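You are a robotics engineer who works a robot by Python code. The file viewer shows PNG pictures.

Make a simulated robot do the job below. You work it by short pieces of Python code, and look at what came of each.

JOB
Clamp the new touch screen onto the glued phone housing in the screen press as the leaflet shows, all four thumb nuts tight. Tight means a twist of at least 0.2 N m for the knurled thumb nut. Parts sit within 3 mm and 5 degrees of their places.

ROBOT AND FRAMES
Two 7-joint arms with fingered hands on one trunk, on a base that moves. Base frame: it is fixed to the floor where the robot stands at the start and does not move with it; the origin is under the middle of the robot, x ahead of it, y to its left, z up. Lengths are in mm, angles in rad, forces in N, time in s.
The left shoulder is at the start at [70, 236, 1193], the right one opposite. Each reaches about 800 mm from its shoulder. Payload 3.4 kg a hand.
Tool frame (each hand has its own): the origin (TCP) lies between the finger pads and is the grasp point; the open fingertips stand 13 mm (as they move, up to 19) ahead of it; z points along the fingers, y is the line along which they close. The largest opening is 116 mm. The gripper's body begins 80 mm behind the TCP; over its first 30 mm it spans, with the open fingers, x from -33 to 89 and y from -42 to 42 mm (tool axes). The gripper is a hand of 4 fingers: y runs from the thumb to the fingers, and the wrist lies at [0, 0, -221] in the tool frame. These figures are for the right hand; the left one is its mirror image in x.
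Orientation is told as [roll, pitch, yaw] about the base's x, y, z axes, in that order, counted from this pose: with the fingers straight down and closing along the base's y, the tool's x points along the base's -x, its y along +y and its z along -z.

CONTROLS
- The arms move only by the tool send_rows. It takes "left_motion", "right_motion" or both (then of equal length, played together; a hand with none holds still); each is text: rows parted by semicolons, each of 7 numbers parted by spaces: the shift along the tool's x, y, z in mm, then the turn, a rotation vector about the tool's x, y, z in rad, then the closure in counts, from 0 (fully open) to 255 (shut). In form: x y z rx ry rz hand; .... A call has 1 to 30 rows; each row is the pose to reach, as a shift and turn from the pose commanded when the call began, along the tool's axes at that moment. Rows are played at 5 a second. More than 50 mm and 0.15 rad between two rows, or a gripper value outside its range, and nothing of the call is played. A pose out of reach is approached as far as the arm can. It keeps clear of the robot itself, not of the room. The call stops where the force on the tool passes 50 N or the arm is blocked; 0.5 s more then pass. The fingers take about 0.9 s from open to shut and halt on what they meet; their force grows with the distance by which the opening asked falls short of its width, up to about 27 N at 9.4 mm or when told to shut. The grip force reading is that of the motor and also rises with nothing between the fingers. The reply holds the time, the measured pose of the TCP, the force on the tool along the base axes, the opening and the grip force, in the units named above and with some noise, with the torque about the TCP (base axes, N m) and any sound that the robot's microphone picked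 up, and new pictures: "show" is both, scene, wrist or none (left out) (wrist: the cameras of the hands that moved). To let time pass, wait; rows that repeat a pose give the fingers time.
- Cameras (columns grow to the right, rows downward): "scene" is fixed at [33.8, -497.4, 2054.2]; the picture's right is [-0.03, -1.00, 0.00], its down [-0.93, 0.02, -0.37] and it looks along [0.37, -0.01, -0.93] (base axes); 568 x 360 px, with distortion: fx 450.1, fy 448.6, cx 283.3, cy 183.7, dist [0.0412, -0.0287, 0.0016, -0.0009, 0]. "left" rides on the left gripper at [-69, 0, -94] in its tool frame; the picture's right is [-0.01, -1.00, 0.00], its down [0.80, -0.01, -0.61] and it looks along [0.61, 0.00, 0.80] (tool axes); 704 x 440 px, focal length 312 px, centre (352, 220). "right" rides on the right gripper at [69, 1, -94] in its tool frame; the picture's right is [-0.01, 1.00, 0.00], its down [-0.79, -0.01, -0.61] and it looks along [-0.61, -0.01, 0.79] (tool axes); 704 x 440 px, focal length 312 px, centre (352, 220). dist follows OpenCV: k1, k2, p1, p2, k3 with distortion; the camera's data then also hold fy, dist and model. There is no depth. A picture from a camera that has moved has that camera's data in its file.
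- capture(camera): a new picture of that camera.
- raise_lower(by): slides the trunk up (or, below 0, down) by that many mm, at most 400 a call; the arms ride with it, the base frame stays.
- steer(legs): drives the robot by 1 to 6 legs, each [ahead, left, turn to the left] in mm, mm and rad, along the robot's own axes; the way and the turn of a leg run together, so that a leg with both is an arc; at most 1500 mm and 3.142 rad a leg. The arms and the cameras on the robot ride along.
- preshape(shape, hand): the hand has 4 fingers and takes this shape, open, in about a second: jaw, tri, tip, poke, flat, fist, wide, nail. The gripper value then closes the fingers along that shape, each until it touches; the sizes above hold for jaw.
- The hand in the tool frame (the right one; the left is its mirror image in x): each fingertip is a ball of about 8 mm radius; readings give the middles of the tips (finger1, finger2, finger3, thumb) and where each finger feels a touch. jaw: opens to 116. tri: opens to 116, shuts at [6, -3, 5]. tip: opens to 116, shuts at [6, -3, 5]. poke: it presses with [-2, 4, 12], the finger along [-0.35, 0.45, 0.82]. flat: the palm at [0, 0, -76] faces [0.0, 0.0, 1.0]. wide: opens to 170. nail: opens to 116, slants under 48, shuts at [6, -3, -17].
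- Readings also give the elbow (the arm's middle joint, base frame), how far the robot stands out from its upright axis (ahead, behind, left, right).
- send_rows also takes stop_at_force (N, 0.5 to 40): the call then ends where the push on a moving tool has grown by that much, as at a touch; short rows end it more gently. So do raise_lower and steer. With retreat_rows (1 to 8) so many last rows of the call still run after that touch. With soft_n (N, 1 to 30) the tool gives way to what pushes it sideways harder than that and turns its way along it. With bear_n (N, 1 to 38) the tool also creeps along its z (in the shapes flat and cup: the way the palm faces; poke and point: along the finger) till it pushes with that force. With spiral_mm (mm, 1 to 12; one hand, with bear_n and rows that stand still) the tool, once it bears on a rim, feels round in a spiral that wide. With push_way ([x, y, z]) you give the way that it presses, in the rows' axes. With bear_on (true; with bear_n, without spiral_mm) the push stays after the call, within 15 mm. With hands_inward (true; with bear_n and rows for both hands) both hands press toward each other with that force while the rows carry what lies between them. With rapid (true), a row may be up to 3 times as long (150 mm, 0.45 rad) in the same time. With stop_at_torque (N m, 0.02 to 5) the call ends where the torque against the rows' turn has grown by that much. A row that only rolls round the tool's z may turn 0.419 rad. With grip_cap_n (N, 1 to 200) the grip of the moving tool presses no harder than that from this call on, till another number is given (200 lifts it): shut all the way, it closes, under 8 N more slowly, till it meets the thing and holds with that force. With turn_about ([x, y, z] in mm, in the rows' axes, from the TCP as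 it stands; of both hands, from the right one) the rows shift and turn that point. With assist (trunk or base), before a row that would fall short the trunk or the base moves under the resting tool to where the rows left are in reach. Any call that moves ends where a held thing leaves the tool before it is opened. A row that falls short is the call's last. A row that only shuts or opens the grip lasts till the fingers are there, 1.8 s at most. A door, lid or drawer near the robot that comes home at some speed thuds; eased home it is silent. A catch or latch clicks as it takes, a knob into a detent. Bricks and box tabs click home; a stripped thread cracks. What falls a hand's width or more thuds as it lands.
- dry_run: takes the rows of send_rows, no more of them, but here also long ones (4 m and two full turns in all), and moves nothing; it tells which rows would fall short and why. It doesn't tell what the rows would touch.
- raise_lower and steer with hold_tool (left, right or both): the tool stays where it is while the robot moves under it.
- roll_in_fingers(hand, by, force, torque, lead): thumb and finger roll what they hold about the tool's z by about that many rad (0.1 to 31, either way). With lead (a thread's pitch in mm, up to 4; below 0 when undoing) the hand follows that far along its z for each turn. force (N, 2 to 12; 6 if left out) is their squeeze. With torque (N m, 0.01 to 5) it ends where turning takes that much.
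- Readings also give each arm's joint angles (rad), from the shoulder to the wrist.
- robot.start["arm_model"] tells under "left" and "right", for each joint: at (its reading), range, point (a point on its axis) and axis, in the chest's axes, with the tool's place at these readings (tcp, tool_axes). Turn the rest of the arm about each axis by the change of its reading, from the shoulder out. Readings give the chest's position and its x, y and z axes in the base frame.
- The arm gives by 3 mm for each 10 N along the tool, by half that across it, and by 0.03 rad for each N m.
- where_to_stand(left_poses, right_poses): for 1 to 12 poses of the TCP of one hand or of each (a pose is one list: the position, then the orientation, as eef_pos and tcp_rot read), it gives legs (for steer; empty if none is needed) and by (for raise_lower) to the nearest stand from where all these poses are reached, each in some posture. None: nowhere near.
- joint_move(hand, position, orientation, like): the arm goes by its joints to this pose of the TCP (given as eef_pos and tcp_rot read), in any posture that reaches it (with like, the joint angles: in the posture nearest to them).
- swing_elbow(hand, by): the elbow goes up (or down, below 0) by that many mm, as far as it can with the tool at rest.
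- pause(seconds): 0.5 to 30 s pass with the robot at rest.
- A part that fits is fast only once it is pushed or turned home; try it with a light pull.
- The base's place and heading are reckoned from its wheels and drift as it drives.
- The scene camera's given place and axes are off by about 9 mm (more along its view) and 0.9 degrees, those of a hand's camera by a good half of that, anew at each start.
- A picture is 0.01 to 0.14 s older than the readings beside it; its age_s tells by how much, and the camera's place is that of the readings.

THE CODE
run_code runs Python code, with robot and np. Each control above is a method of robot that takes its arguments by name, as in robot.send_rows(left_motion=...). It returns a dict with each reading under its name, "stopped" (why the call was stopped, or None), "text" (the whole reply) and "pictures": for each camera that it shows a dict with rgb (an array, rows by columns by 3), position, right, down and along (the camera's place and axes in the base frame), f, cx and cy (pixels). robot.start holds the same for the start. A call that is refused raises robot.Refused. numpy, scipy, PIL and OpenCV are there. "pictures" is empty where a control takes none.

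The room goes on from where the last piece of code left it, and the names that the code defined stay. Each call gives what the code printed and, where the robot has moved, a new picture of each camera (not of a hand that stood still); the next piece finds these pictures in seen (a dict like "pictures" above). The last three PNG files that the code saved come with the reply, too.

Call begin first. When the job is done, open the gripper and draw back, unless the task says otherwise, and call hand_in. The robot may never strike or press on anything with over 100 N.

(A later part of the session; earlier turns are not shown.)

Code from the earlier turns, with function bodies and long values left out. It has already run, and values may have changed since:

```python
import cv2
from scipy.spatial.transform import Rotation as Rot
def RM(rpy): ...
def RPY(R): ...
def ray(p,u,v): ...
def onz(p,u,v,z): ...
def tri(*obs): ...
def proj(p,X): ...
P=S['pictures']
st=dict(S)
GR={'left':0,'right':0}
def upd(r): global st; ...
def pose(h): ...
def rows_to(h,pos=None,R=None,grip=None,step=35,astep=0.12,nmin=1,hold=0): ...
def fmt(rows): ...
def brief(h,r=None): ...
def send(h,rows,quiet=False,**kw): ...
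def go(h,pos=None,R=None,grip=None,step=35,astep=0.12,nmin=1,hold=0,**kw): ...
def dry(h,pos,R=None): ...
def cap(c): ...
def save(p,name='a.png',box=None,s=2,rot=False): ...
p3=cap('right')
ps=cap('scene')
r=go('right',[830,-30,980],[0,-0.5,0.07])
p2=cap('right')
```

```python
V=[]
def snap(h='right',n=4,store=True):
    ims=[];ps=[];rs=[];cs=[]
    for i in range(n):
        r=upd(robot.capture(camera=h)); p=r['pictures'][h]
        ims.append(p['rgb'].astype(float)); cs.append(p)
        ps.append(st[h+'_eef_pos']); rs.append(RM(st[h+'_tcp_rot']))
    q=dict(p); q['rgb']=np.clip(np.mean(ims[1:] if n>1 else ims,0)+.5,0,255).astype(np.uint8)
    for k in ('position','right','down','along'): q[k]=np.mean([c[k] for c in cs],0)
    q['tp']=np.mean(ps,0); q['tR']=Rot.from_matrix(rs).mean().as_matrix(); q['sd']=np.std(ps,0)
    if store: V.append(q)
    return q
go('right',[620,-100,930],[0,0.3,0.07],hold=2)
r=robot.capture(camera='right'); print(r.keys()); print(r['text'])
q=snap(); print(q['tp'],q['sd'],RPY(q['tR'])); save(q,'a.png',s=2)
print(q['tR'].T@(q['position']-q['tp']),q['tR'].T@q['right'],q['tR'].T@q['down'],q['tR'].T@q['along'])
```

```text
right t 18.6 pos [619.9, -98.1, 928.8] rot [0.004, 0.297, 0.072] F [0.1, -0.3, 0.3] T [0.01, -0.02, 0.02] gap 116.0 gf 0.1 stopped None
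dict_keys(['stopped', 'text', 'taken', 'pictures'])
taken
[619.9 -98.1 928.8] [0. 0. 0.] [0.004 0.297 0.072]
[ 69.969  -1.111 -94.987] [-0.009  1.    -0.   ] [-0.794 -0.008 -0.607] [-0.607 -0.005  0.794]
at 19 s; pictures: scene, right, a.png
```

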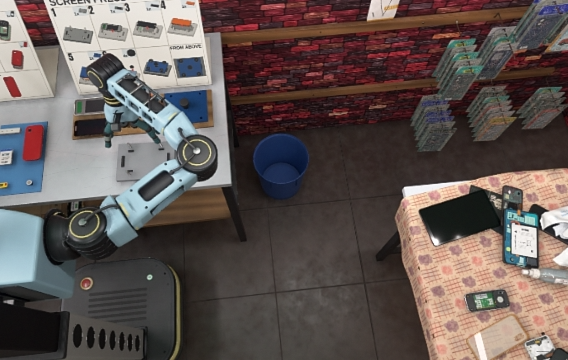

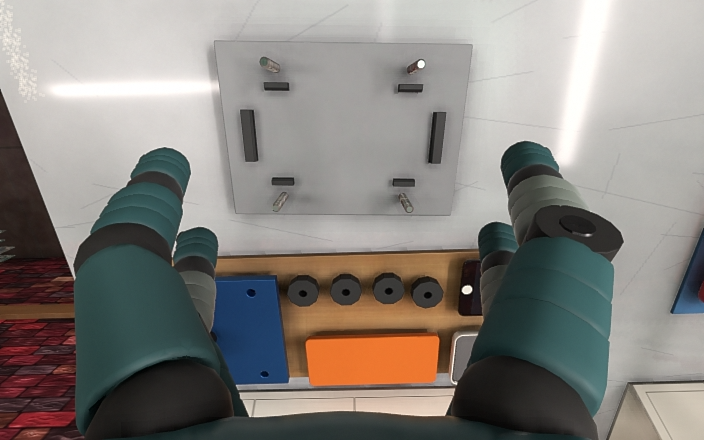

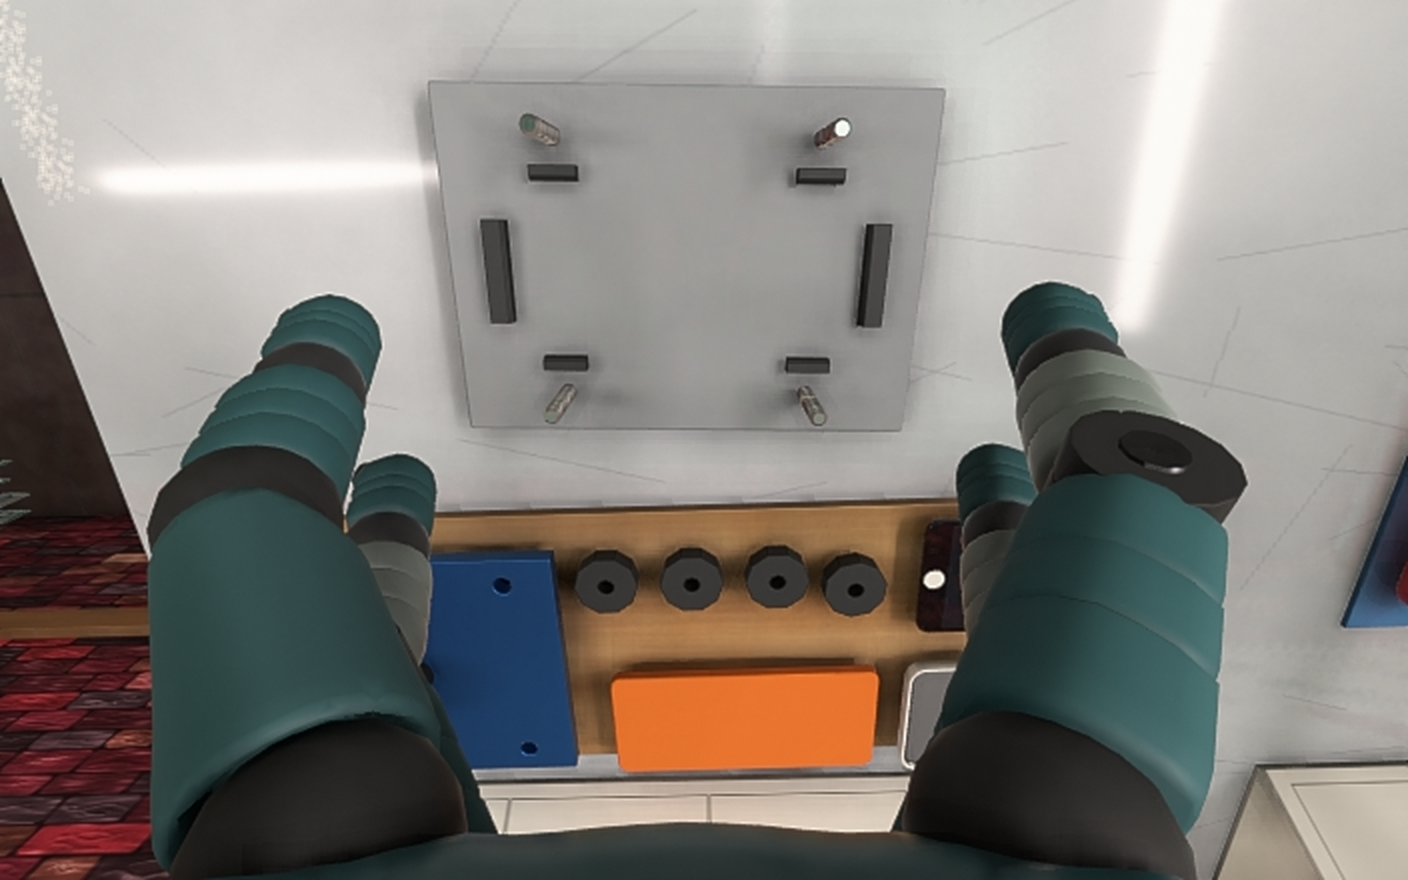

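```python
for i in range(3):
    p=robot.capture(camera='right')['pictures']['right']; print(p['position'],p['along'],p['right'])
HE=[]
for i in range(6):
    r=send('right',[[0]*7],show='wrist'); p=r['pictures']['right']; tp,tR=pose('right')
    print(p['position'],p['along']); 
    HE.append((tR.T@(p['position']-tp),tR.T@np.array([p['right'],p['down'],p['along']]).T))
print([h[0] for h in HE]); print(np.mean([h[1] for h in HE],0), np.std([h[1] for h in HE],0))
```

```text
[ 581.  -102.4 1040.1] [ 0.348  0.023 -0.937] [-0.062  0.998  0.001]
[ 581.  -102.4 1040.1] [ 0.348  0.023 -0.937] [-0.062  0.998  0.001]
[ 581.  -102.4 1040.1] [ 0.348  0.023 -0.937] [-0.062  0.998  0.001]
right t 18.8 pos [619.5, -98.2, 928.9] rot [0.004, 0.299, 0.072] F [0.1, -0.2, -0.7] T [0.03, 0.0, 0.0] gap 116.0 gf 0.0 stopped None
[ 581.5 -103.5 1040.3] [ 0.346  0.023 -0.938]
right t 19.1 pos [619.7, -98.2, 928.8] rot [0.004, 0.299, 0.072] F [0.6, 0.1, -0.3] T [0.0, 0.04, -0.01] gap 116.0 gf 0.0 stopped None
[ 581.7 -103.4 1040.2] [ 0.345  0.023 -0.938]
right t 19.4 pos [619.6, -98.1, 928.9] rot [0.004, 0.299, 0.072] F [0.0, 0.2, -0.1] T [-0.01, -0.02, -0.03] gap 116.0 gf 0.1 stopped None
[ 581.6 -103.4 1040.3] [ 0.345  0.023 -0.938]
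right t 19.7 pos [619.6, -98.1, 928.9] rot [0.004, 0.299, 0.072] F [-0.3, -0.1, -0.5] T [0.01, 0.03, 0.0] gap 116.0 gf 0.0 stopped None
[ 581.6 -103.4 1040.3] [ 0.345  0.023 -0.938]
right t 20.0 pos [619.6, -98.2, 928.9] rot [0.004, 0.299, 0.072] F [0.0, 0.3, -0.3] T [-0.01, -0.01, 0.02] gap 116.0 gf 0.1 stopped None
[ 581.6 -103.4 1040.3] [ 0.345  0.023 -0.938]
right t 20.3 pos [619.6, -98.1, 928.9] rot [0.004, 0.299, 0.072] F [0.2, 0.7, 0.0] T [-0.02, 0.0, 0.04] gap 116.0 gf 0.0 stopped None
[ 581.6 -103.4 1040.3] [ 0.345  0.023 -0.938]
[array([ 69.399,  -2.172, -95.19 ]), array([ 69.392,  -2.072, -95.192]), array([ 69.399,  -2.172, -95.19 ]), array([ 69.399,  -2.172, -95.19 ]), array([ 69.392,  -2.072, -95.192]), array([ 69.399,  -2.172, -95.19 ])]
[[-0.009 -0.795 -0.607]
 [ 1.    -0.008 -0.005]
 [-0.001 -0.607  0.795]] [[0. 0. 0.]
 [0. 0. 0.]
 [0. 0. 0.]]
at 20 s; pictures: scene
```

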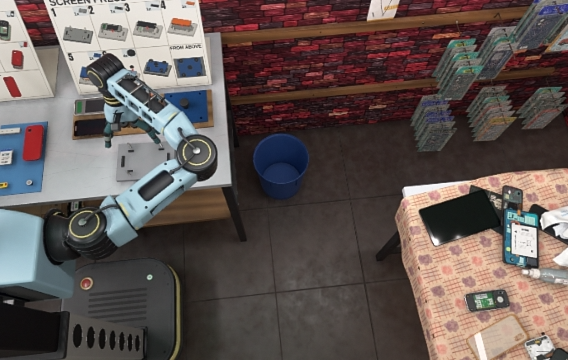

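```python
V=[]
def snap(h='right',store=True,n=1):
    r=send(h,[[0]*6+[GR[h]]]*2,quiet=True,show='wrist'); q=dict(r['pictures'][h])
    if n>1:
        ims=[q['rgb'].astype(float)]+[robot.capture(camera=h)['pictures'][h]['rgb'].astype(float) for i in range(n-1)]
        q['rgb']=np.clip(np.mean(ims,0)+.5,0,255).astype(np.uint8)
    q['tp'],q['tR']=pose(h); q['j']=st[h+'_joint angles']
    if store: V.append(q)
    return q
def view(pos,rpy):
    r=go('right',pos,rpy,hold=1,quiet=True); q=snap()
    print(len(V)-1,q['tp'],RPY(q['tR']),'cam in tool',q['tR'].T@(q['position']-q['tp']),'j',q['j'],r['stopped'])
    return q
view([620,-100,930],[0,0.3,0.07])
view([690,-100,920],[0,0.25,0.07])
view([730,20,900],[0,0.3,0.07])
view([740,-200,920],[0,0.3,0.07])
view([700,-150,920],[0,0.2,0.85])
view([690,-110,930],[0,0.2,1.64])
view([770,0,900],[0,0.2,1.64])
view([610,-110,890],[0,0.3,1.64])
def sheet(vs,name='a.png',c=2,s=1):
    ims=[v['rgb'] if isinstance(v,dict) else v for v in vs]
    while len(ims)%c: ims.append(np.zeros_like(ims[0]))
    save(np.vstack([np.hstack(ims[i:i+c]) for i in range(0,len(ims),c)]),name,s=s)
sheet(V[:4],'a.png'); sheet(V[4:8],'b.png')
```

```text
0 [ 620.4 -102.   930. ] [0.004 0.299 0.072] cam in tool [ 70.064   0.579 -95.288] j [1.452, 1.051, -1.309, 1.874, 1.794, -1.934, -0.695] None
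1 [ 690.7 -100.5  920.6] [-0.001  0.249  0.073] cam in tool [ 68.016  -0.485 -94.451] j [1.538, 0.895, -1.429, 1.578, 1.71, -1.874, -0.859] None
2 [731.   19.3 900.1] [-0.007  0.295  0.067] cam in tool [ 69.508  -0.661 -94.992] j [1.51, 0.442, -1.436, 1.182, 1.676, -1.868, -0.801] None
3 [ 738.7 -202.2  916.4] [0.004 0.303 0.069] cam in tool [ 70.508  -0.037 -95.094] j [1.553, 0.867, -1.457, 1.155, 1.611, -1.943, -1.265] None
4 [ 701.5 -146.9  921.9] [0.002 0.199 0.854] cam in tool [ 70.836  -1.072 -94.463] j [1.546, 0.983, -1.443, 1.662, 1.545, -1.874, -1.681] None
5 [ 689.6 -110.4  930.6] [0.004 0.202 1.638] cam in tool [ 69.983   2.821 -93.755] j [1.55, 0.969, -1.422, 1.864, 1.466, -1.857, -2.269] None
6 [771.8   2.  899.7] [-0.004  0.205  1.634] cam in tool [ 71.115   2.704 -94.922] j [1.52, 0.466, -1.475, 1.328, 1.37, -1.782, -2.297] None
7 [ 608.4 -111.3  889.5] [-0.002  0.291  1.641] cam in tool [ 69.841   1.881 -95.689] j [1.454, 1.096, -1.48, 2.222, 1.384, -1.852, -2.039] None
at 38 s; pictures: scene, right, a.png, b.png
```

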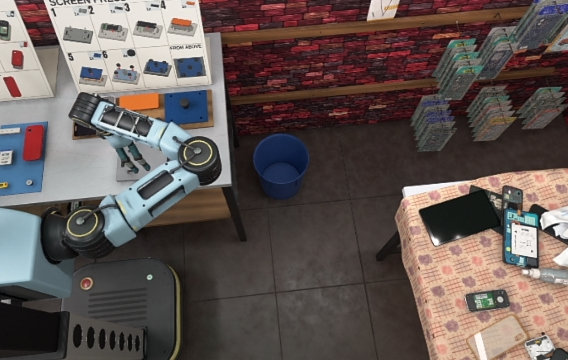

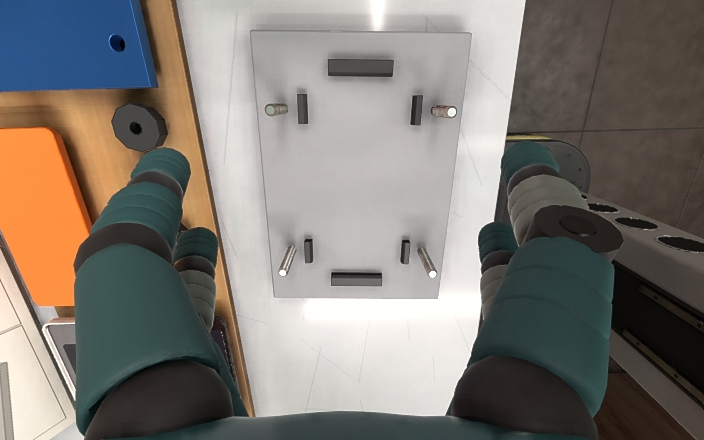

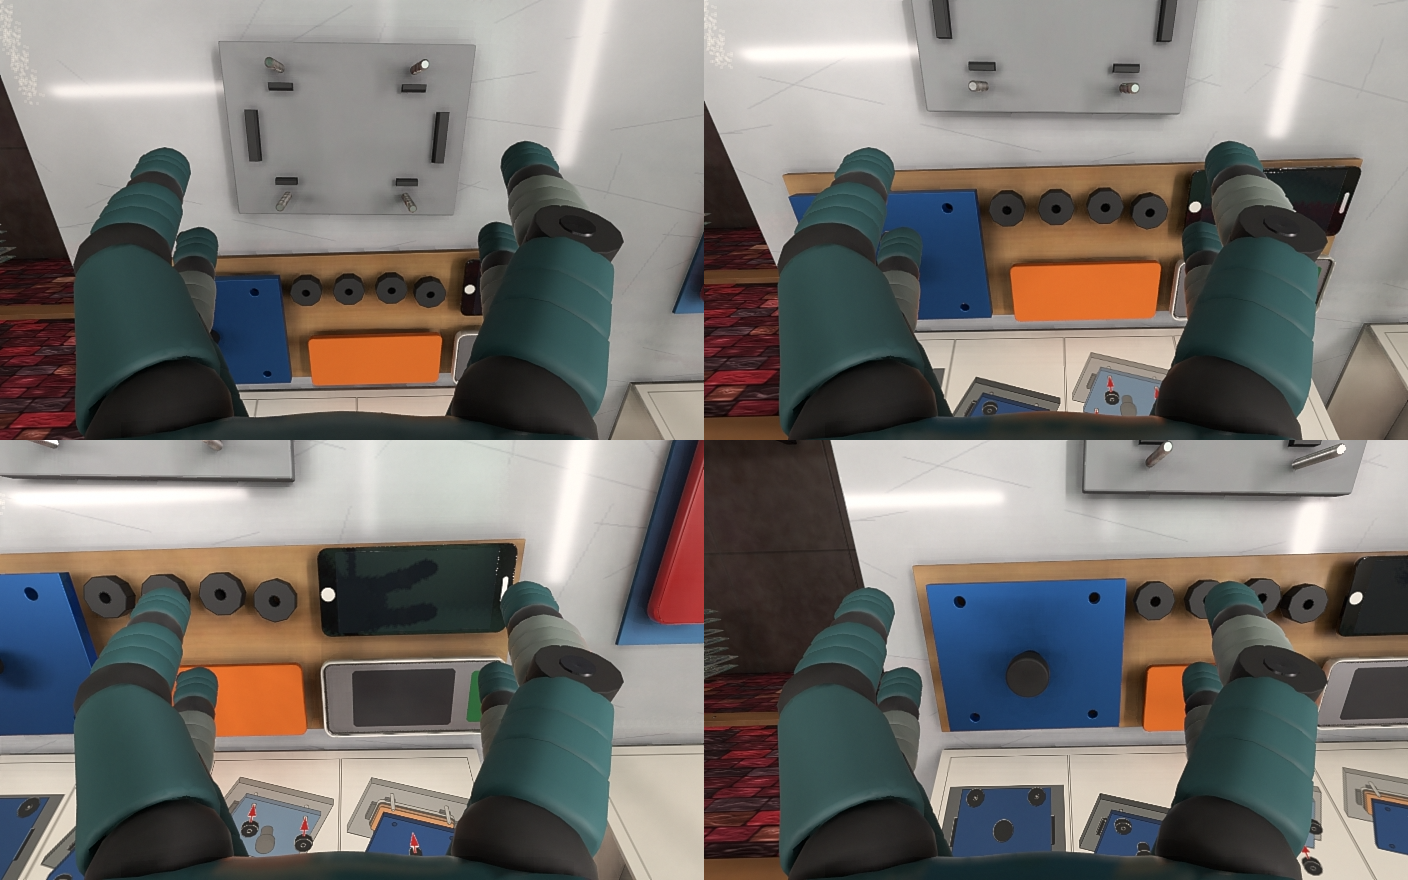

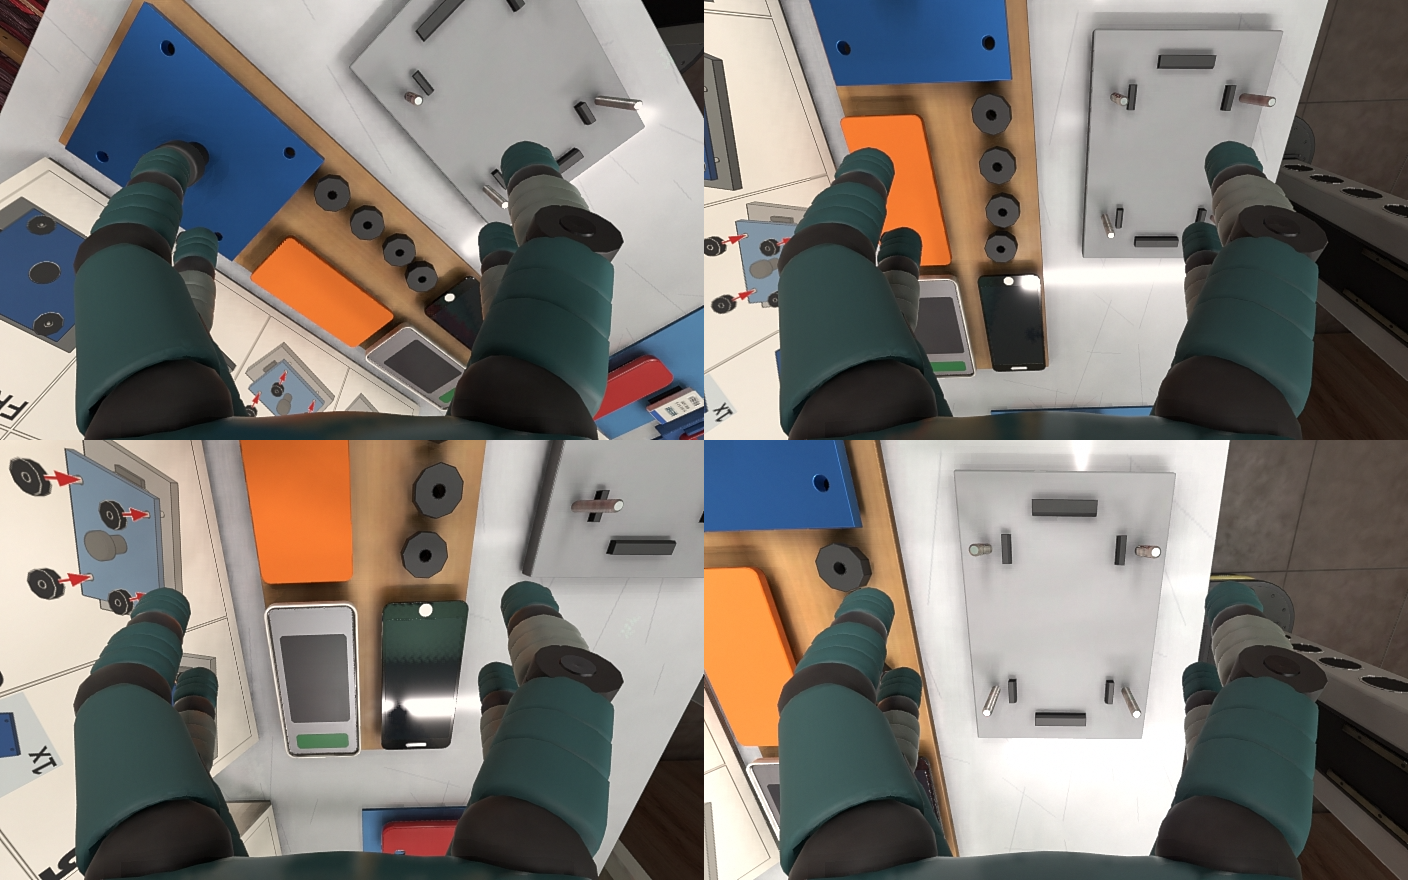

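```python
view([680,-100,930],[0,0.2,-0.7])
view([690,-110,930],[0,0.15,-1.5])
view([760,-30,900],[0,0.15,-1.5])
view([610,-110,890],[0,0.2,-1.5])
sheet(V[8:12],'a.png')
```

```text
8 [ 680.7 -101.8  930.1] [-0.005  0.201 -0.698] cam in tool [ 68.877  -0.479 -94.857] j [1.496, 1.051, -1.377, 1.731, 1.754, -1.728, -0.099] None
9 [ 689.3 -109.3  928.7] [ 0.004  0.149 -1.505] cam in tool [ 67.956  -0.236 -95.977] j [1.517, 1.15, -1.4, 1.84, 1.693, -1.593, 0.698] None
10 [758.9 -29.9 899.8] [ 0.     0.149 -1.494] cam in tool [ 67.922   0.063 -95.778] j [1.494, 0.777, -1.452, 1.491, 1.623, -1.532, 0.703] None
11 [ 610.7 -109.   891.1] [-0.001  0.201 -1.504] cam in tool [ 68.209  -0.71  -95.606] j [1.37, 1.408, -1.388, 2.178, 1.681, -1.438, 0.759] None
at 50 s; pictures: scene, right, a.png
```

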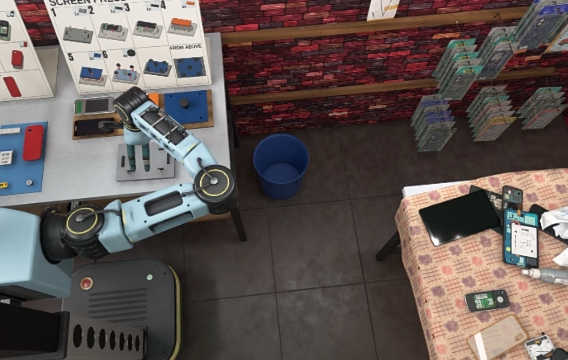

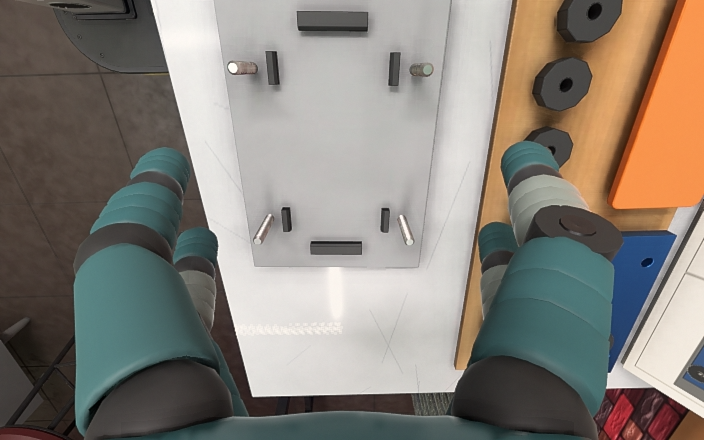

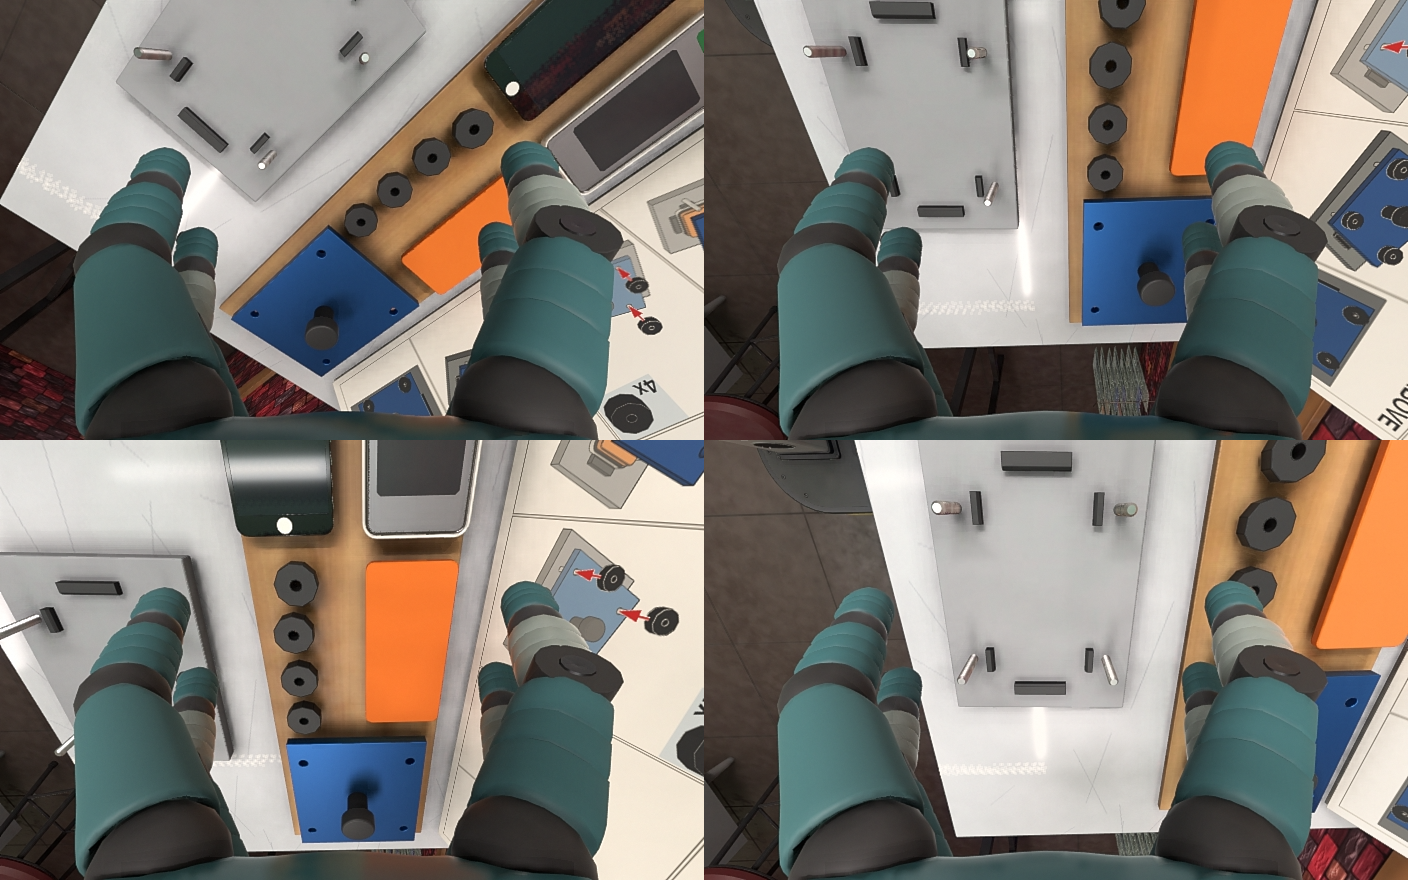

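```python
O={0:dict(N1=(306,293),N2=(348,292),N3=(391,291),N4=(430,294),H1=(254,292),H2=(267,373),HB=(469,289),SNR=(268,61),SNL=(425,64),SFR=(280,208),SFL=(412,209),CNR=(219,41),CNL=(476,44),CFR=(239,213),CFL=(454,215)),
1:dict(N1=(302,210),N2=(352,208),N3=(401,207),N4=(446,212),H1=(243,208),H2=(260,306),HB=(491,206),SFR=(269,86),SFL=(430,88)),
2:dict(N1=(105,157),N3=(221,154),N4=(275,159),H1=(31,153),HB=(328,154)),
3:dict(N1=(451,162),N4=(604,164),H1=(390,158),H2=(389,273),H3=(255,162),H4=(271,276),HB=(652,158),SFR=(463,7),SFL=(641,9)),
4:dict(N1=(331,194),N2=(366,225),N3=(398,251),N4=(420,279),H1=(289,153),H3=(168,47),H4=(102,157),HB=(450,297),SFR=(418,101),SNR=(638,105),SFL=(505,204)),
5:dict(N1=(287,115),N2=(293,166),N3=(298,213),N4=(296,249),H1=(285,43),H2=(139,47),HB=(305,281),SFR=(419,101),SNR=(567,101),SFL=(407,235),CFR=(391,30),CNR=(578,30),CFL=(387,257)),
6:dict(N3=(439,51),N4=(425,115),HB=(426,170),SFL=(618,66)),
7:dict(N1=(135,128),H1=(117,43),SFR=(270,110),SNR=(452,112),SFL=(282,273),SNL=(433,274),CFR=(251,30),CNR=(471,33),CFL=(274,297),CNL=(438,298)),
8:dict(N1=(360,221),N2=(394,191),N3=(432,157),N4=(474,129),H1=(329,245),H2=(393,311),H3=(254,313),H4=(326,362),HB=(512,88),SNR=(138,51),SFR=(261,165),SFL=(364,58),CNR=(117,81),CFR=(256,202),CFL=(425,31)),
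9:dict(N1=(400,175),N2=(403,125),N3=(406,66),H1=(394,226),H3=(391,309),SNL=(104,50),SFL=(268,53),SFR=(284,202)),
10:dict(N1=(303,281),N2=(299,241),N3=(293,195),N4=(295,145),H1=(303,322),H2=(409,322),H3=(311,389),H4=(402,388),HB=(284,85)),
11:dict(N3=(566,84),SNL=(233,68),SFL=(428,70),SNR=(257,241),SFR=(410,242),CNR=(254,266),CFR=(419,267),H2=(647,262))}
def nomcam(q):return q
X={}
for k in sorted({k for o in O.values() for k in o}):
    obs=[(V[i],*O[i][k]) for i in O if k in O[i]]
    X[k],res=tri(*obs); print(k,X[k],res)
tiles=[]
for i in O:
    for k,(u,v) in O[i].items():
        im=cv2.getRectSubPix(V[i]['rgb'],(25,25),(u,v)); im=cv2.resize(im,(125,125),interpolation=cv2.INTER_CUBIC)
        cv2.drawMarker(im,(62,62),(255,0,0),cv2.MARKER_CROSS,10,1); cv2.putText(im,f'{i}{k}',(2,12),0,0.45,(0,255,0),1); tiles.append(im)
sheet(tiles,'a.png',c=12)
```

```text
CFL [654.786 -24.479 821.457] [1.5, 1.0, 1.0, 1.0]
CFR [ 664.919 -185.278  813.898] [1.3, 3.1, 2.3, 2.5, 3.4]
CNL [540.973 -26.792 815.499] [1.3, 1.3]
CNR [ 548.423 -191.256  812.82 ] [1.3, 3.5, 2.8, 2.4, 4.1]
H1 [ 730.041 -174.447  822.51 ] [1.2, 2.8, 2.0, 4.2, 4.1, 2.0, 2.8, 7.2, 4.8, 2.2]
H2 [ 815.921 -168.562  821.696] [0.8, 1.9, 2.1, 4.1, 1.1, 1.9, 2.9]
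H3 [ 736.745 -265.261  822.241] [2.3, 4.6, 0.6, 3.0, 2.6]
H4 [ 823.216 -256.845  823.887] [2.1, 4.4, 0.6, 3.3]
HB [721.251   2.928 815.633] [0.9, 1.4, 1.4, 2.8, 2.4, 2.8, 3.7, 2.5, 3.5]
N1 [ 729.964 -133.982  820.591] [0.8, 2.1, 1.9, 3.7, 4.0, 3.2, 3.9, 2.6, 5.0, 2.3]
N2 [726.554 -98.995 820.823] [0.5, 1.4, 4.6, 2.8, 2.1, 4.3, 2.0]
N3 [724.379 -62.842 817.589] [0.5, 2.1, 1.8, 4.0, 3.9, 3.9, 2.2, 4.8, 2.9, 3.3]
N4 [727.352 -29.917 817.167] [1.1, 1.1, 0.7, 2.7, 4.0, 3.2, 3.5, 2.4, 3.9]
SFL [644.365 -59.641 841.79 ] [0.3, 2.6, 1.1, 2.9, 2.5, 3.6, 3.9, 3.2, 4.5, 3.3]
SFR [ 648.736 -148.898  843.15 ] [0.4, 2.3, 3.2, 3.7, 3.1, 3.9, 2.3, 3.8, 3.6]
SNL [557.724 -64.698 850.075] [0.7, 2.0, 0.1, 2.0]
SNR [ 582.153 -134.127  896.732] [16.7, 33.3, 24.0, 16.2, 2.4, 14.1]
at 50 s; pictures: a.png
```

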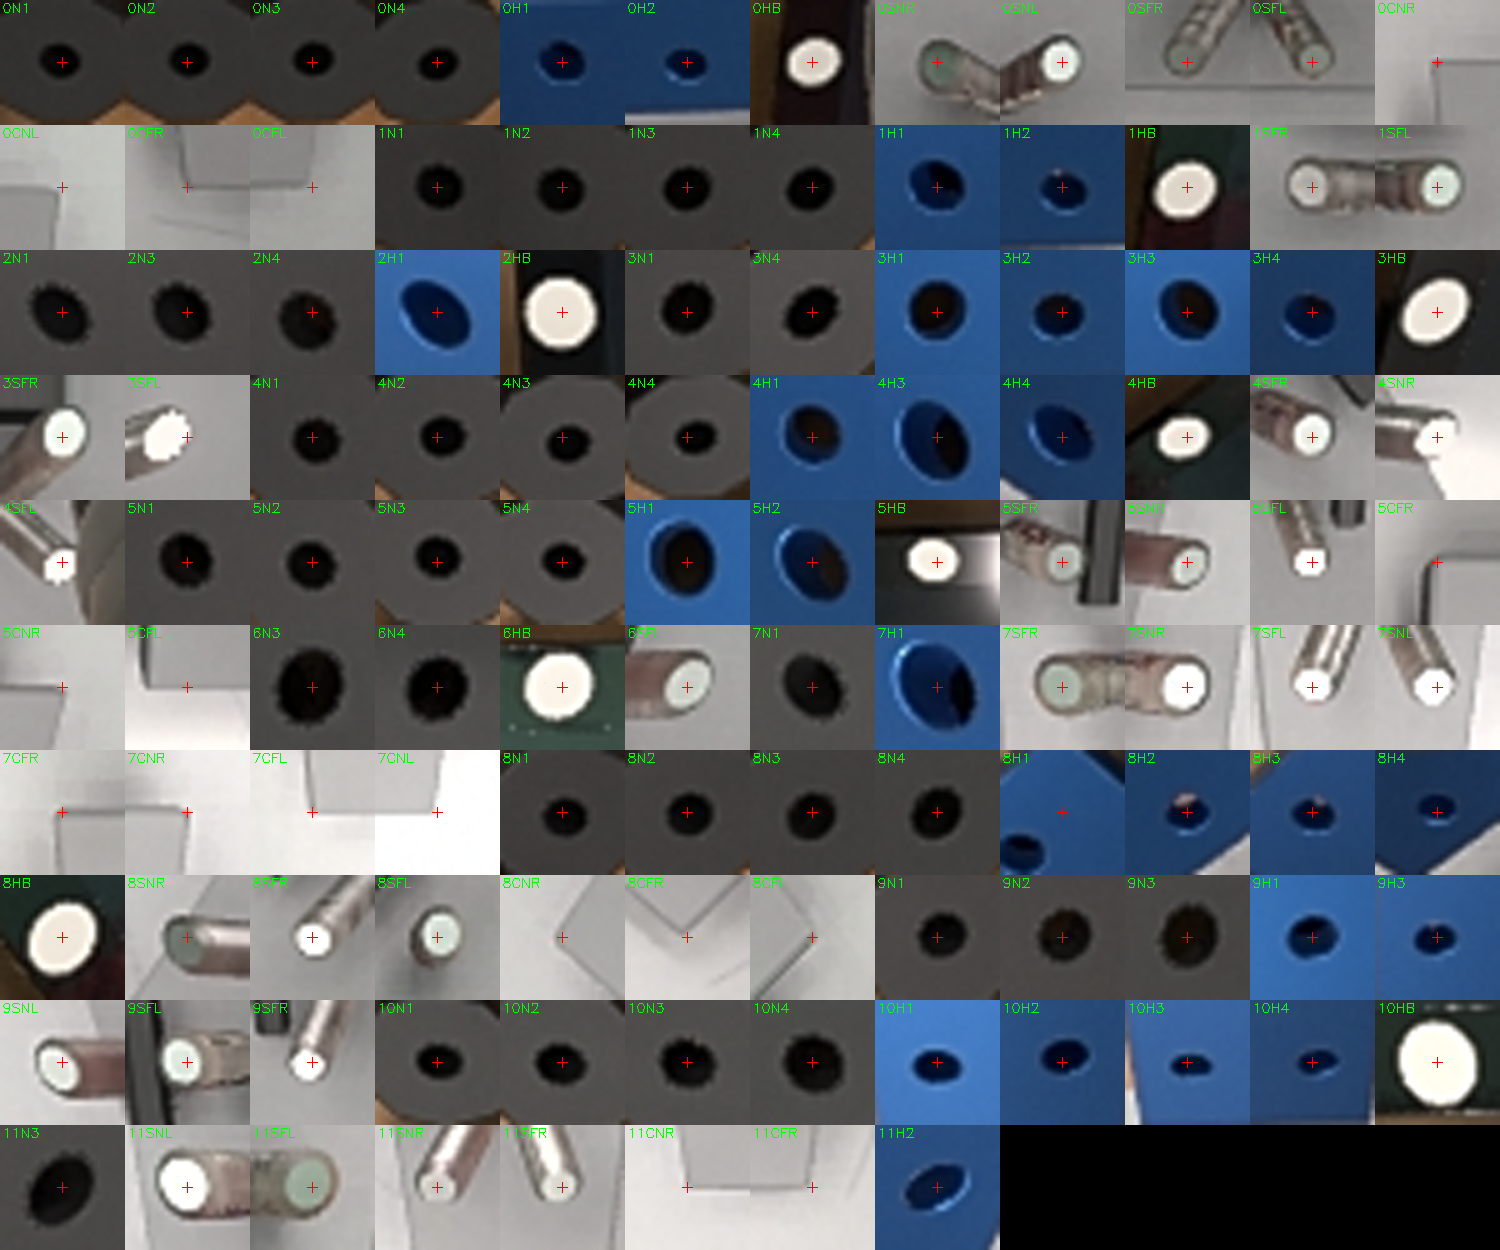

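```python
from scipy.optimize import least_squares
O[4]['SNL']=O[4].pop('SNR'); O[8]['H1']=(321,253)
def blob(img,u,v,dark=True,r=10,ch=None):
    g=img.astype(np.float32).mean(2) if ch is None else img[...,ch].astype(np.float32)
    t=cv2.getRectSubPix(g,(2*r+1,2*r+1),(float(u),float(v))); k=4
    t=cv2.resize(t,None,fx=k,fy=k,interpolation=cv2.INTER_CUBIC); c=t.shape[0]//2
    c0=np.median(t[c-5:c+5,c-5:c+5]); bg=np.median(np.r_[t[0],t[-1],t[:,0],t[:,-1]])
    m=(t<(c0+bg)/2) if dark else (t>(c0+bg)/2)
    n,l=cv2.connectedComponents(m.astype(np.uint8)); m=l==l[c,c]
    cs,_=cv2.findContours(m.astype(np.uint8),cv2.RETR_EXTERNAL,cv2.CHAIN_APPROX_NONE)
    M=cv2.moments(cv2.convexHull(max(cs,key=len)))
    return (u+(M['m10']/M['m00']+.5)/k-.5-r, v+(M['m01']/M['m00']+.5)/k-.5-r)
O2={}
for i in O:
    O2[i]={}
    for k,(u,v) in O[i].items():
        w=(u,v)
        if k[0]=='N': w=blob(V[i]['rgb'],u,v,True,9)
        elif k=='HB': w=blob(V[i]['rgb'],u,v,False,10)
        elif k[0]=='H': w=blob(V[i]['rgb'],u,v,True,11,ch=2)
        if np.hypot(w[0]-u,w[1]-v)>2.2: print('skip',i,k,w,(u,v)); w=(u,v)
        O2[i][k]=w
O2[3]['SFL']=(636.8,8.5);O2[4]['SNL']=(637.7,105);O2[0]['CNL']=(475.2,44.3)
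Rc0=np.mean([h[1] for h in HE],0); Rc0=Rot.from_matrix(Rc0).as_matrix(); tc0=np.array([69.3,0.6,-94.5])
def camR(q): return Rot.from_matrix(np.array([q['right'],q['down'],q['along']]).T).as_matrix()
def BA(mode,free_f=False,sig=(0,0),O2=O2):
    keys=sorted({k for o in O2.values() for k in o}); ids=list(O2)
    X0=np.array([tri(*[(V[i],*O2[i][k]) for i in O2 if k in O2[i]])[0] for k in keys])
    def cams(x):
        out={}
        for n,i in enumerate(ids):
            q=V[i]
            if mode=='cam': R=camR(q)@Rc0.T; t=q['position']-R@tc0
            else: R=q['tR']; t=q['tp']
            if sig[0]:
                e=x[10+3*len(keys)+6*n:][:6]; t=t+e[:3]*sig[0]; R=Rot.from_rotvec(e[3:]*sig[1]).as_matrix()@R
            out[i]=(t+R@(tc0+x[:3]),R@Rc0@Rot.from_rotvec(x[3:6]).as_matrix())
        return out
    def f(x):
        C=cams(x); Xs=x[10:10+3*len(keys)].reshape(-1,3); r=[]
        for i in ids:
            t,R=C[i]
            for k,uv in O2[i].items():
                d=R.T@(Xs[keys.index(k)]-t); n=d[:2]/d[2]; n=n*(1+x[9]*(n@n))
                r+=list(((311.6+x[6])*n+[351.5+x[7],219.5+x[8]]-uv)/0.4)
        w=0.1 if free_f else 1e3
        r+=[x[6]*w,x[7]*w,x[8]*w,x[9]*w*100]
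        r+=list(x[10+3*len(keys):])
        return np.array(r)
    x0=np.r_[np.zeros(10),X0.ravel(),np.zeros(6*len(ids) if sig[0] else 0)]
    s=least_squares(f,x0,loss='soft_l1',f_scale=1.5,x_scale='jac'); x=s.x
    n=2*sum(len(o) for o in O2.values())
    print(mode,free_f,sig,'rms px',np.sqrt(np.mean(s.fun[:n]**2))*.4,'dt',x[:3],'dr',x[3:6],'intr',x[6:10])
    return x,dict(zip(keys,x[10:10+3*len(keys)].reshape(-1,3))),cams(x),(x[10+3*len(keys):].reshape(-1,6) if sig[0] else None)
for m in ('cam','tcp'):
    for ff in (False,True): BA(m,ff)
for m in ('cam','tcp'):
    x,Xs,C,E=BA(m,False,(1,0.003)); print(E)
    for k in Xs: print(k,Xs[k])
```

```text
cam False (0, 0) rms px 0.9799809831609139 dt [ 4.198  1.485 -3.812] dr [-0.004  0.002  0.012] intr [-0.  0. -0. -0.]
cam True (0, 0) rms px 0.9692869178838976 dt [ 3.087  1.635 -1.677] dr [-0.002  0.002  0.013] intr [-2.8    0.283 -1.206 -0.004]
tcp False (0, 0) rms px 0.8638265188401791 dt [ 3.237  1.141 -6.956] dr [0.002 0.006 0.01 ] intr [ 0. -0. -0.  0.]
tcp True (0, 0) rms px 0.8561267465771426 dt [ 4.021  0.884 -8.102] dr [0.004 0.006 0.011] intr [ 1.953 -0.373 -0.331  0.002]
cam False (1, 0.003) rms px 0.5474199417954863 dt [ 2.749  1.464 -2.037] dr [0.    0.003 0.012] intr [ 0.  0. -0.  0.]
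[[ 0.324 -0.747 -0.647 -0.512 -0.937 -0.136]
 [-0.888 -0.102  0.302 -0.141  0.426 -0.153]
 [ 0.434  0.28   0.155 -0.057 -0.104  0.158]
 [ 0.159  0.318  0.565 -0.11  -0.006  0.195]
 [-1.436  0.334 -0.331  0.012  0.467 -0.358]
 [ 0.263  0.375  0.233  0.422  0.199 -0.149]
 [ 0.278  0.095  0.457  0.222  0.11   0.986]
 [ 0.432 -0.332 -0.298  0.057  0.395  0.498]
 [-0.149  0.235  0.27  -0.758  0.901 -0.554]
 [ 0.232  0.182  0.231  0.635 -0.37   0.276]
 [ 0.16  -0.479 -0.213 -0.138  0.071 -0.151]
 [-0.285 -0.236 -0.82   0.345 -0.61  -0.418]]
CFL [656.86  -18.831 813.07 ]
CFR [ 663.963 -186.21   812.287]
CNL [538.189 -22.983 811.43 ]
CNR [ 545.033 -191.558  810.307]
H1 [ 728.902 -175.317  822.494]
H2 [ 816.465 -168.459  822.35 ]
H3 [ 735.958 -264.776  822.539]
H4 [ 823.402 -257.879  822.23 ]
HB [720.863   4.748 817.501]
N1 [ 729.662 -133.249  819.706]
N2 [726.841 -97.448 819.566]
N3 [724.023 -61.605 819.541]
N4 [726.435 -28.364 819.489]
SFL [643.518 -58.295 844.493]
SFR [ 647.23  -147.647  843.948]
SNL [555.586 -61.439 843.94 ]
SNR [ 558.655 -151.437  842.868]
tcp False (1, 0.003) rms px 0.5487394355460448 dt [ 3.358  1.747 -6.715] dr [0.001 0.003 0.01 ] intr [ 0.  0. -0.  0.]
[[-0.177 -0.033 -0.179 -0.464 -0.602 -0.075]
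 [ 0.93  -0.135 -0.461 -0.051  0.167 -0.783]
 [ 0.415  0.347 -0.064  0.091 -0.094  0.186]
 [-0.311  0.286  0.88  -0.524 -0.013  0.405]
 [-0.213 -0.811 -0.608  0.281  0.329 -0.283]
 [-0.184  0.016 -1.019  0.014  0.086 -0.708]
 [-0.479  0.06   0.668  0.237  0.307  1.028]
 [ 0.708 -0.15   0.452  0.07   0.097  0.008]
 [ 0.249  0.766 -0.005 -0.327  0.539  0.077]
 [ 0.056 -0.011  0.92   0.537 -0.2    1.026]
 [-0.022 -0.321 -0.028 -0.116  0.21  -0.211]
 [-0.916 -0.023 -0.489  0.251 -0.617 -0.385]]
CFL [657.619 -17.358 817.044]
CFR [ 664.962 -184.909  816.147]
CNL [538.815 -21.688 815.435]
CNR [ 545.894 -190.431  814.253]
H1 [ 729.94  -173.909  826.379]
H2 [ 817.526 -166.918  826.236]
H3 [ 737.109 -263.433  826.438]
H4 [ 824.577 -256.393  826.185]
HB [721.646   6.29  821.511]
N1 [ 730.648 -131.798  823.584]
N2 [727.776 -95.961 823.469]
N3 [724.909 -60.087 823.459]
N4 [727.273 -26.814 823.443]
SFL [644.327 -56.887 848.486]
SFR [ 648.166 -146.339  847.874]
SNL [556.302 -60.138 847.845]
SNR [ 559.492 -150.273  846.819]
at 50 s; pictures: none, as the robot has not moved
```

```python
def pj(C,X):
    t,R=C; d=(np.array(X,float)-t)@R
    return 311.6*d[...,:2]/d[...,2:]+[351.5,219.5]
for i in O2:
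    print(i,{k:tuple(np.round(pj(C[i],Xs[k])-O2[i][k],1)) for k in O2[i] if np.linalg.norm(pj(C[i],Xs[k])-O2[i][k])>0.7})
im=cv2.resize(V[0]['rgb'],None,fx=2,fy=2,interpolation=cv2.INTER_CUBIC)
for col,(dt,dr) in (((255,0,0),(x[:3],x[3:6])),((255,255,0),(np.array([2.75,1.46,-2]),x[3:6]))):
    Ct=(tc0+dt,Rc0@Rot.from_rotvec(dr).as_matrix())
    for tip in st['right_fingertips']:
        tip=np.array(tip); d=tip-Ct[0]; a=np.cross(d,[0,0,1]);a/=np.linalg.norm(a);b=np.cross(d,a);b/=np.linalg.norm(b)
        pts=np.array([tip+8*(np.cos(t)*a+np.sin(t)*b) for t in np.linspace(0,6.28,40)])
        for p in pj(Ct,pts): cv2.circle(im,tuple(int(round(z)) for z in p*2+.5),1,col,-1)
save(im,'a.png',s=1.3,box=(200,230,1250,600))
```

```text
0 {'SNR': (np.float64(1.0), np.float64(0.1)), 'CFL': (np.float64(-1.4), np.float64(-0.2))}
1 {}
2 {}
3 {}
4 {'SFL': (np.float64(-0.1), np.float64(0.8))}
5 {'CFL': (np.float64(-7.5), np.float64(0.3))}
6 {}
7 {'CFR': (np.float64(-1.1), np.float64(0.4))}
8 {'SNR': (np.float64(0.1), np.float64(0.7)), 'CFR': (np.float64(-0.9), np.float64(-1.1))}
9 {}
10 {}
11 {}
at 50 s; pictures: a.png
```

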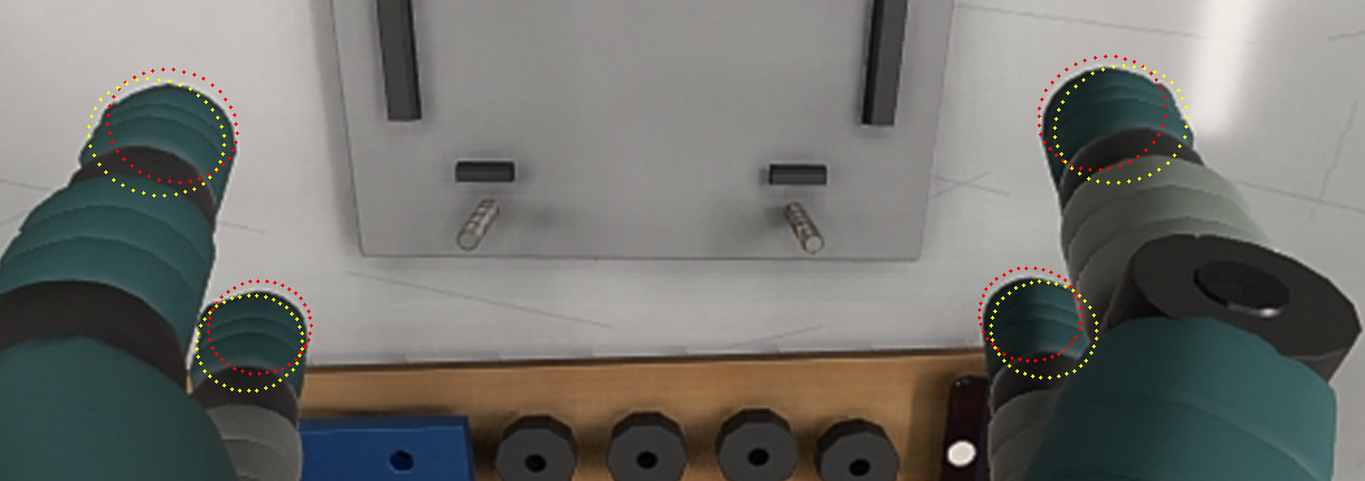

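```python
O2[5]['CFL']=(379.7,257.2); O2[0]['CFL']=(452.9,214.8); O2[8]['CFR']=(255.3,201); O2[7]['CFR']=(250.2,30.3)
x,Xs,C,E=BA('tcp',False,(1,0.003)); 
x,Xs,C,E=BA('cam',False,(1,0.003))
for k in Xs: print(k,Xs[k])
for i in C: V[i]['C']=C[i]
TC=tc0+x[:3]; RC=Rc0@Rot.from_rotvec(x[3:6]).as_matrix()
for i in C:
    R=C[i][1]@RC.T; t=C[i][0]-R@TC
    print(i,'fit - tcp reading',t-V[i]['tp'],Rot.from_matrix(R@V[i]['tR'].T).as_rotvec())
def ortho(q,z,cx,cy,wx,wy,s=5,ang=0,grid=10,C=None):
    # top view: up = +x, left = +y
    C=C or q['C']; H,W=int(wx*s),int(wy*s)
    a=(H/2-np.arange(H)-.5)/s; b=(W/2-np.arange(W)-.5)/s
    A,B=np.meshgrid(a,b,indexing='ij'); c,sn=np.cos(ang),np.sin(ang)
    Xw=np.stack([cx+c*A-sn*B,cy+sn*A+c*B,np.full_like(A,z)],-1)
    uv=pj(C,Xw).astype(np.float32)
    im=cv2.remap(q['rgb'],uv[...,0],uv[...,1],cv2.INTER_CUBIC)
    if grid:
        for g in range(-int(wx/2/grid)*grid,int(wx/2)+1,grid):
            for h in range(-int(wy/2/grid)*grid,int(wy/2)+1,grid):
                cv2.circle(im,(int(W/2-h*s),int(H/2-g*s)),3 if g==0 and h==0 else 1,(255,0,255) if (g%50 or h%50) else (0,255,0),-1)
    return im
sheet([ortho(V[i],817.5,765,60,200,175,s=4,ang=0.078) for i in (2,6,10,5)],'a.png')
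```

```text
tcp False (1, 0.003) rms px 0.1834558817093953 dt [ 3.339  1.746 -6.775] dr [0.001 0.003 0.01 ] intr [ 0.  0. -0.  0.]
cam False (1, 0.003) rms px 0.18361555098609347 dt [ 2.736  1.462 -2.117] dr [0.    0.003 0.012] intr [ 0.  0. -0.  0.]
CFL [656.96  -18.724 812.8  ]
CFR [ 663.901 -186.084  812.576]
CNL [538.119 -22.843 811.257]
CNR [ 545.035 -191.572  810.371]
H1 [ 728.915 -175.317  822.531]
H2 [ 816.477 -168.436  822.408]
H3 [ 735.992 -264.777  822.587]
H4 [ 823.443 -257.867  822.274]
HB [720.855   4.749 817.591]
N1 [ 729.67  -133.244  819.752]
N2 [726.844 -97.435 819.643]
N3 [724.022 -61.595 819.622]
N4 [726.431 -28.358 819.574]
SFL [643.519 -58.297 844.569]
SFR [ 647.235 -147.65   844.014]
SNL [555.581 -61.44  844.006]
SNR [ 558.661 -151.445  842.932]
0 fit - tcp reading [-0.271 -0.94   0.349] [-0.002 -0.002  0.   ]
1 fit - tcp reading [ 0.538 -1.207 -0.006] [-0.001  0.    -0.002]
2 fit - tcp reading [ 0.367 -0.884  0.65 ] [0.001 0.    0.001]
3 fit - tcp reading [-0.702 -0.651  1.51 ] [-0.003 -0.001  0.002]
4 fit - tcp reading [-1.143 -1.833 -0.026] [ 0.001  0.001 -0.   ]
5 fit - tcp reading [-1.619 -0.873 -0.521] [-0.002 -0.002 -0.002]
6 fit - tcp reading [-1.68  -1.474  1.337] [0.003 0.    0.003]
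7 fit - tcp reading [-0.556 -0.688  0.936] [-0.001 -0.001 -0.   ]
8 fit - tcp reading [-0.197 -0.63   0.545] [-0.001  0.002  0.001]
9 fit - tcp reading [-0.516 -1.461  1.519] [0.001 0.    0.004]
10 fit - tcp reading [-0.473 -1.955  0.779] [ 0.001  0.002 -0.   ]
11 fit - tcp reading [-1.474 -1.637  0.076] [ 0.001 -0.002 -0.001]
at 50 s; pictures: a.png
```

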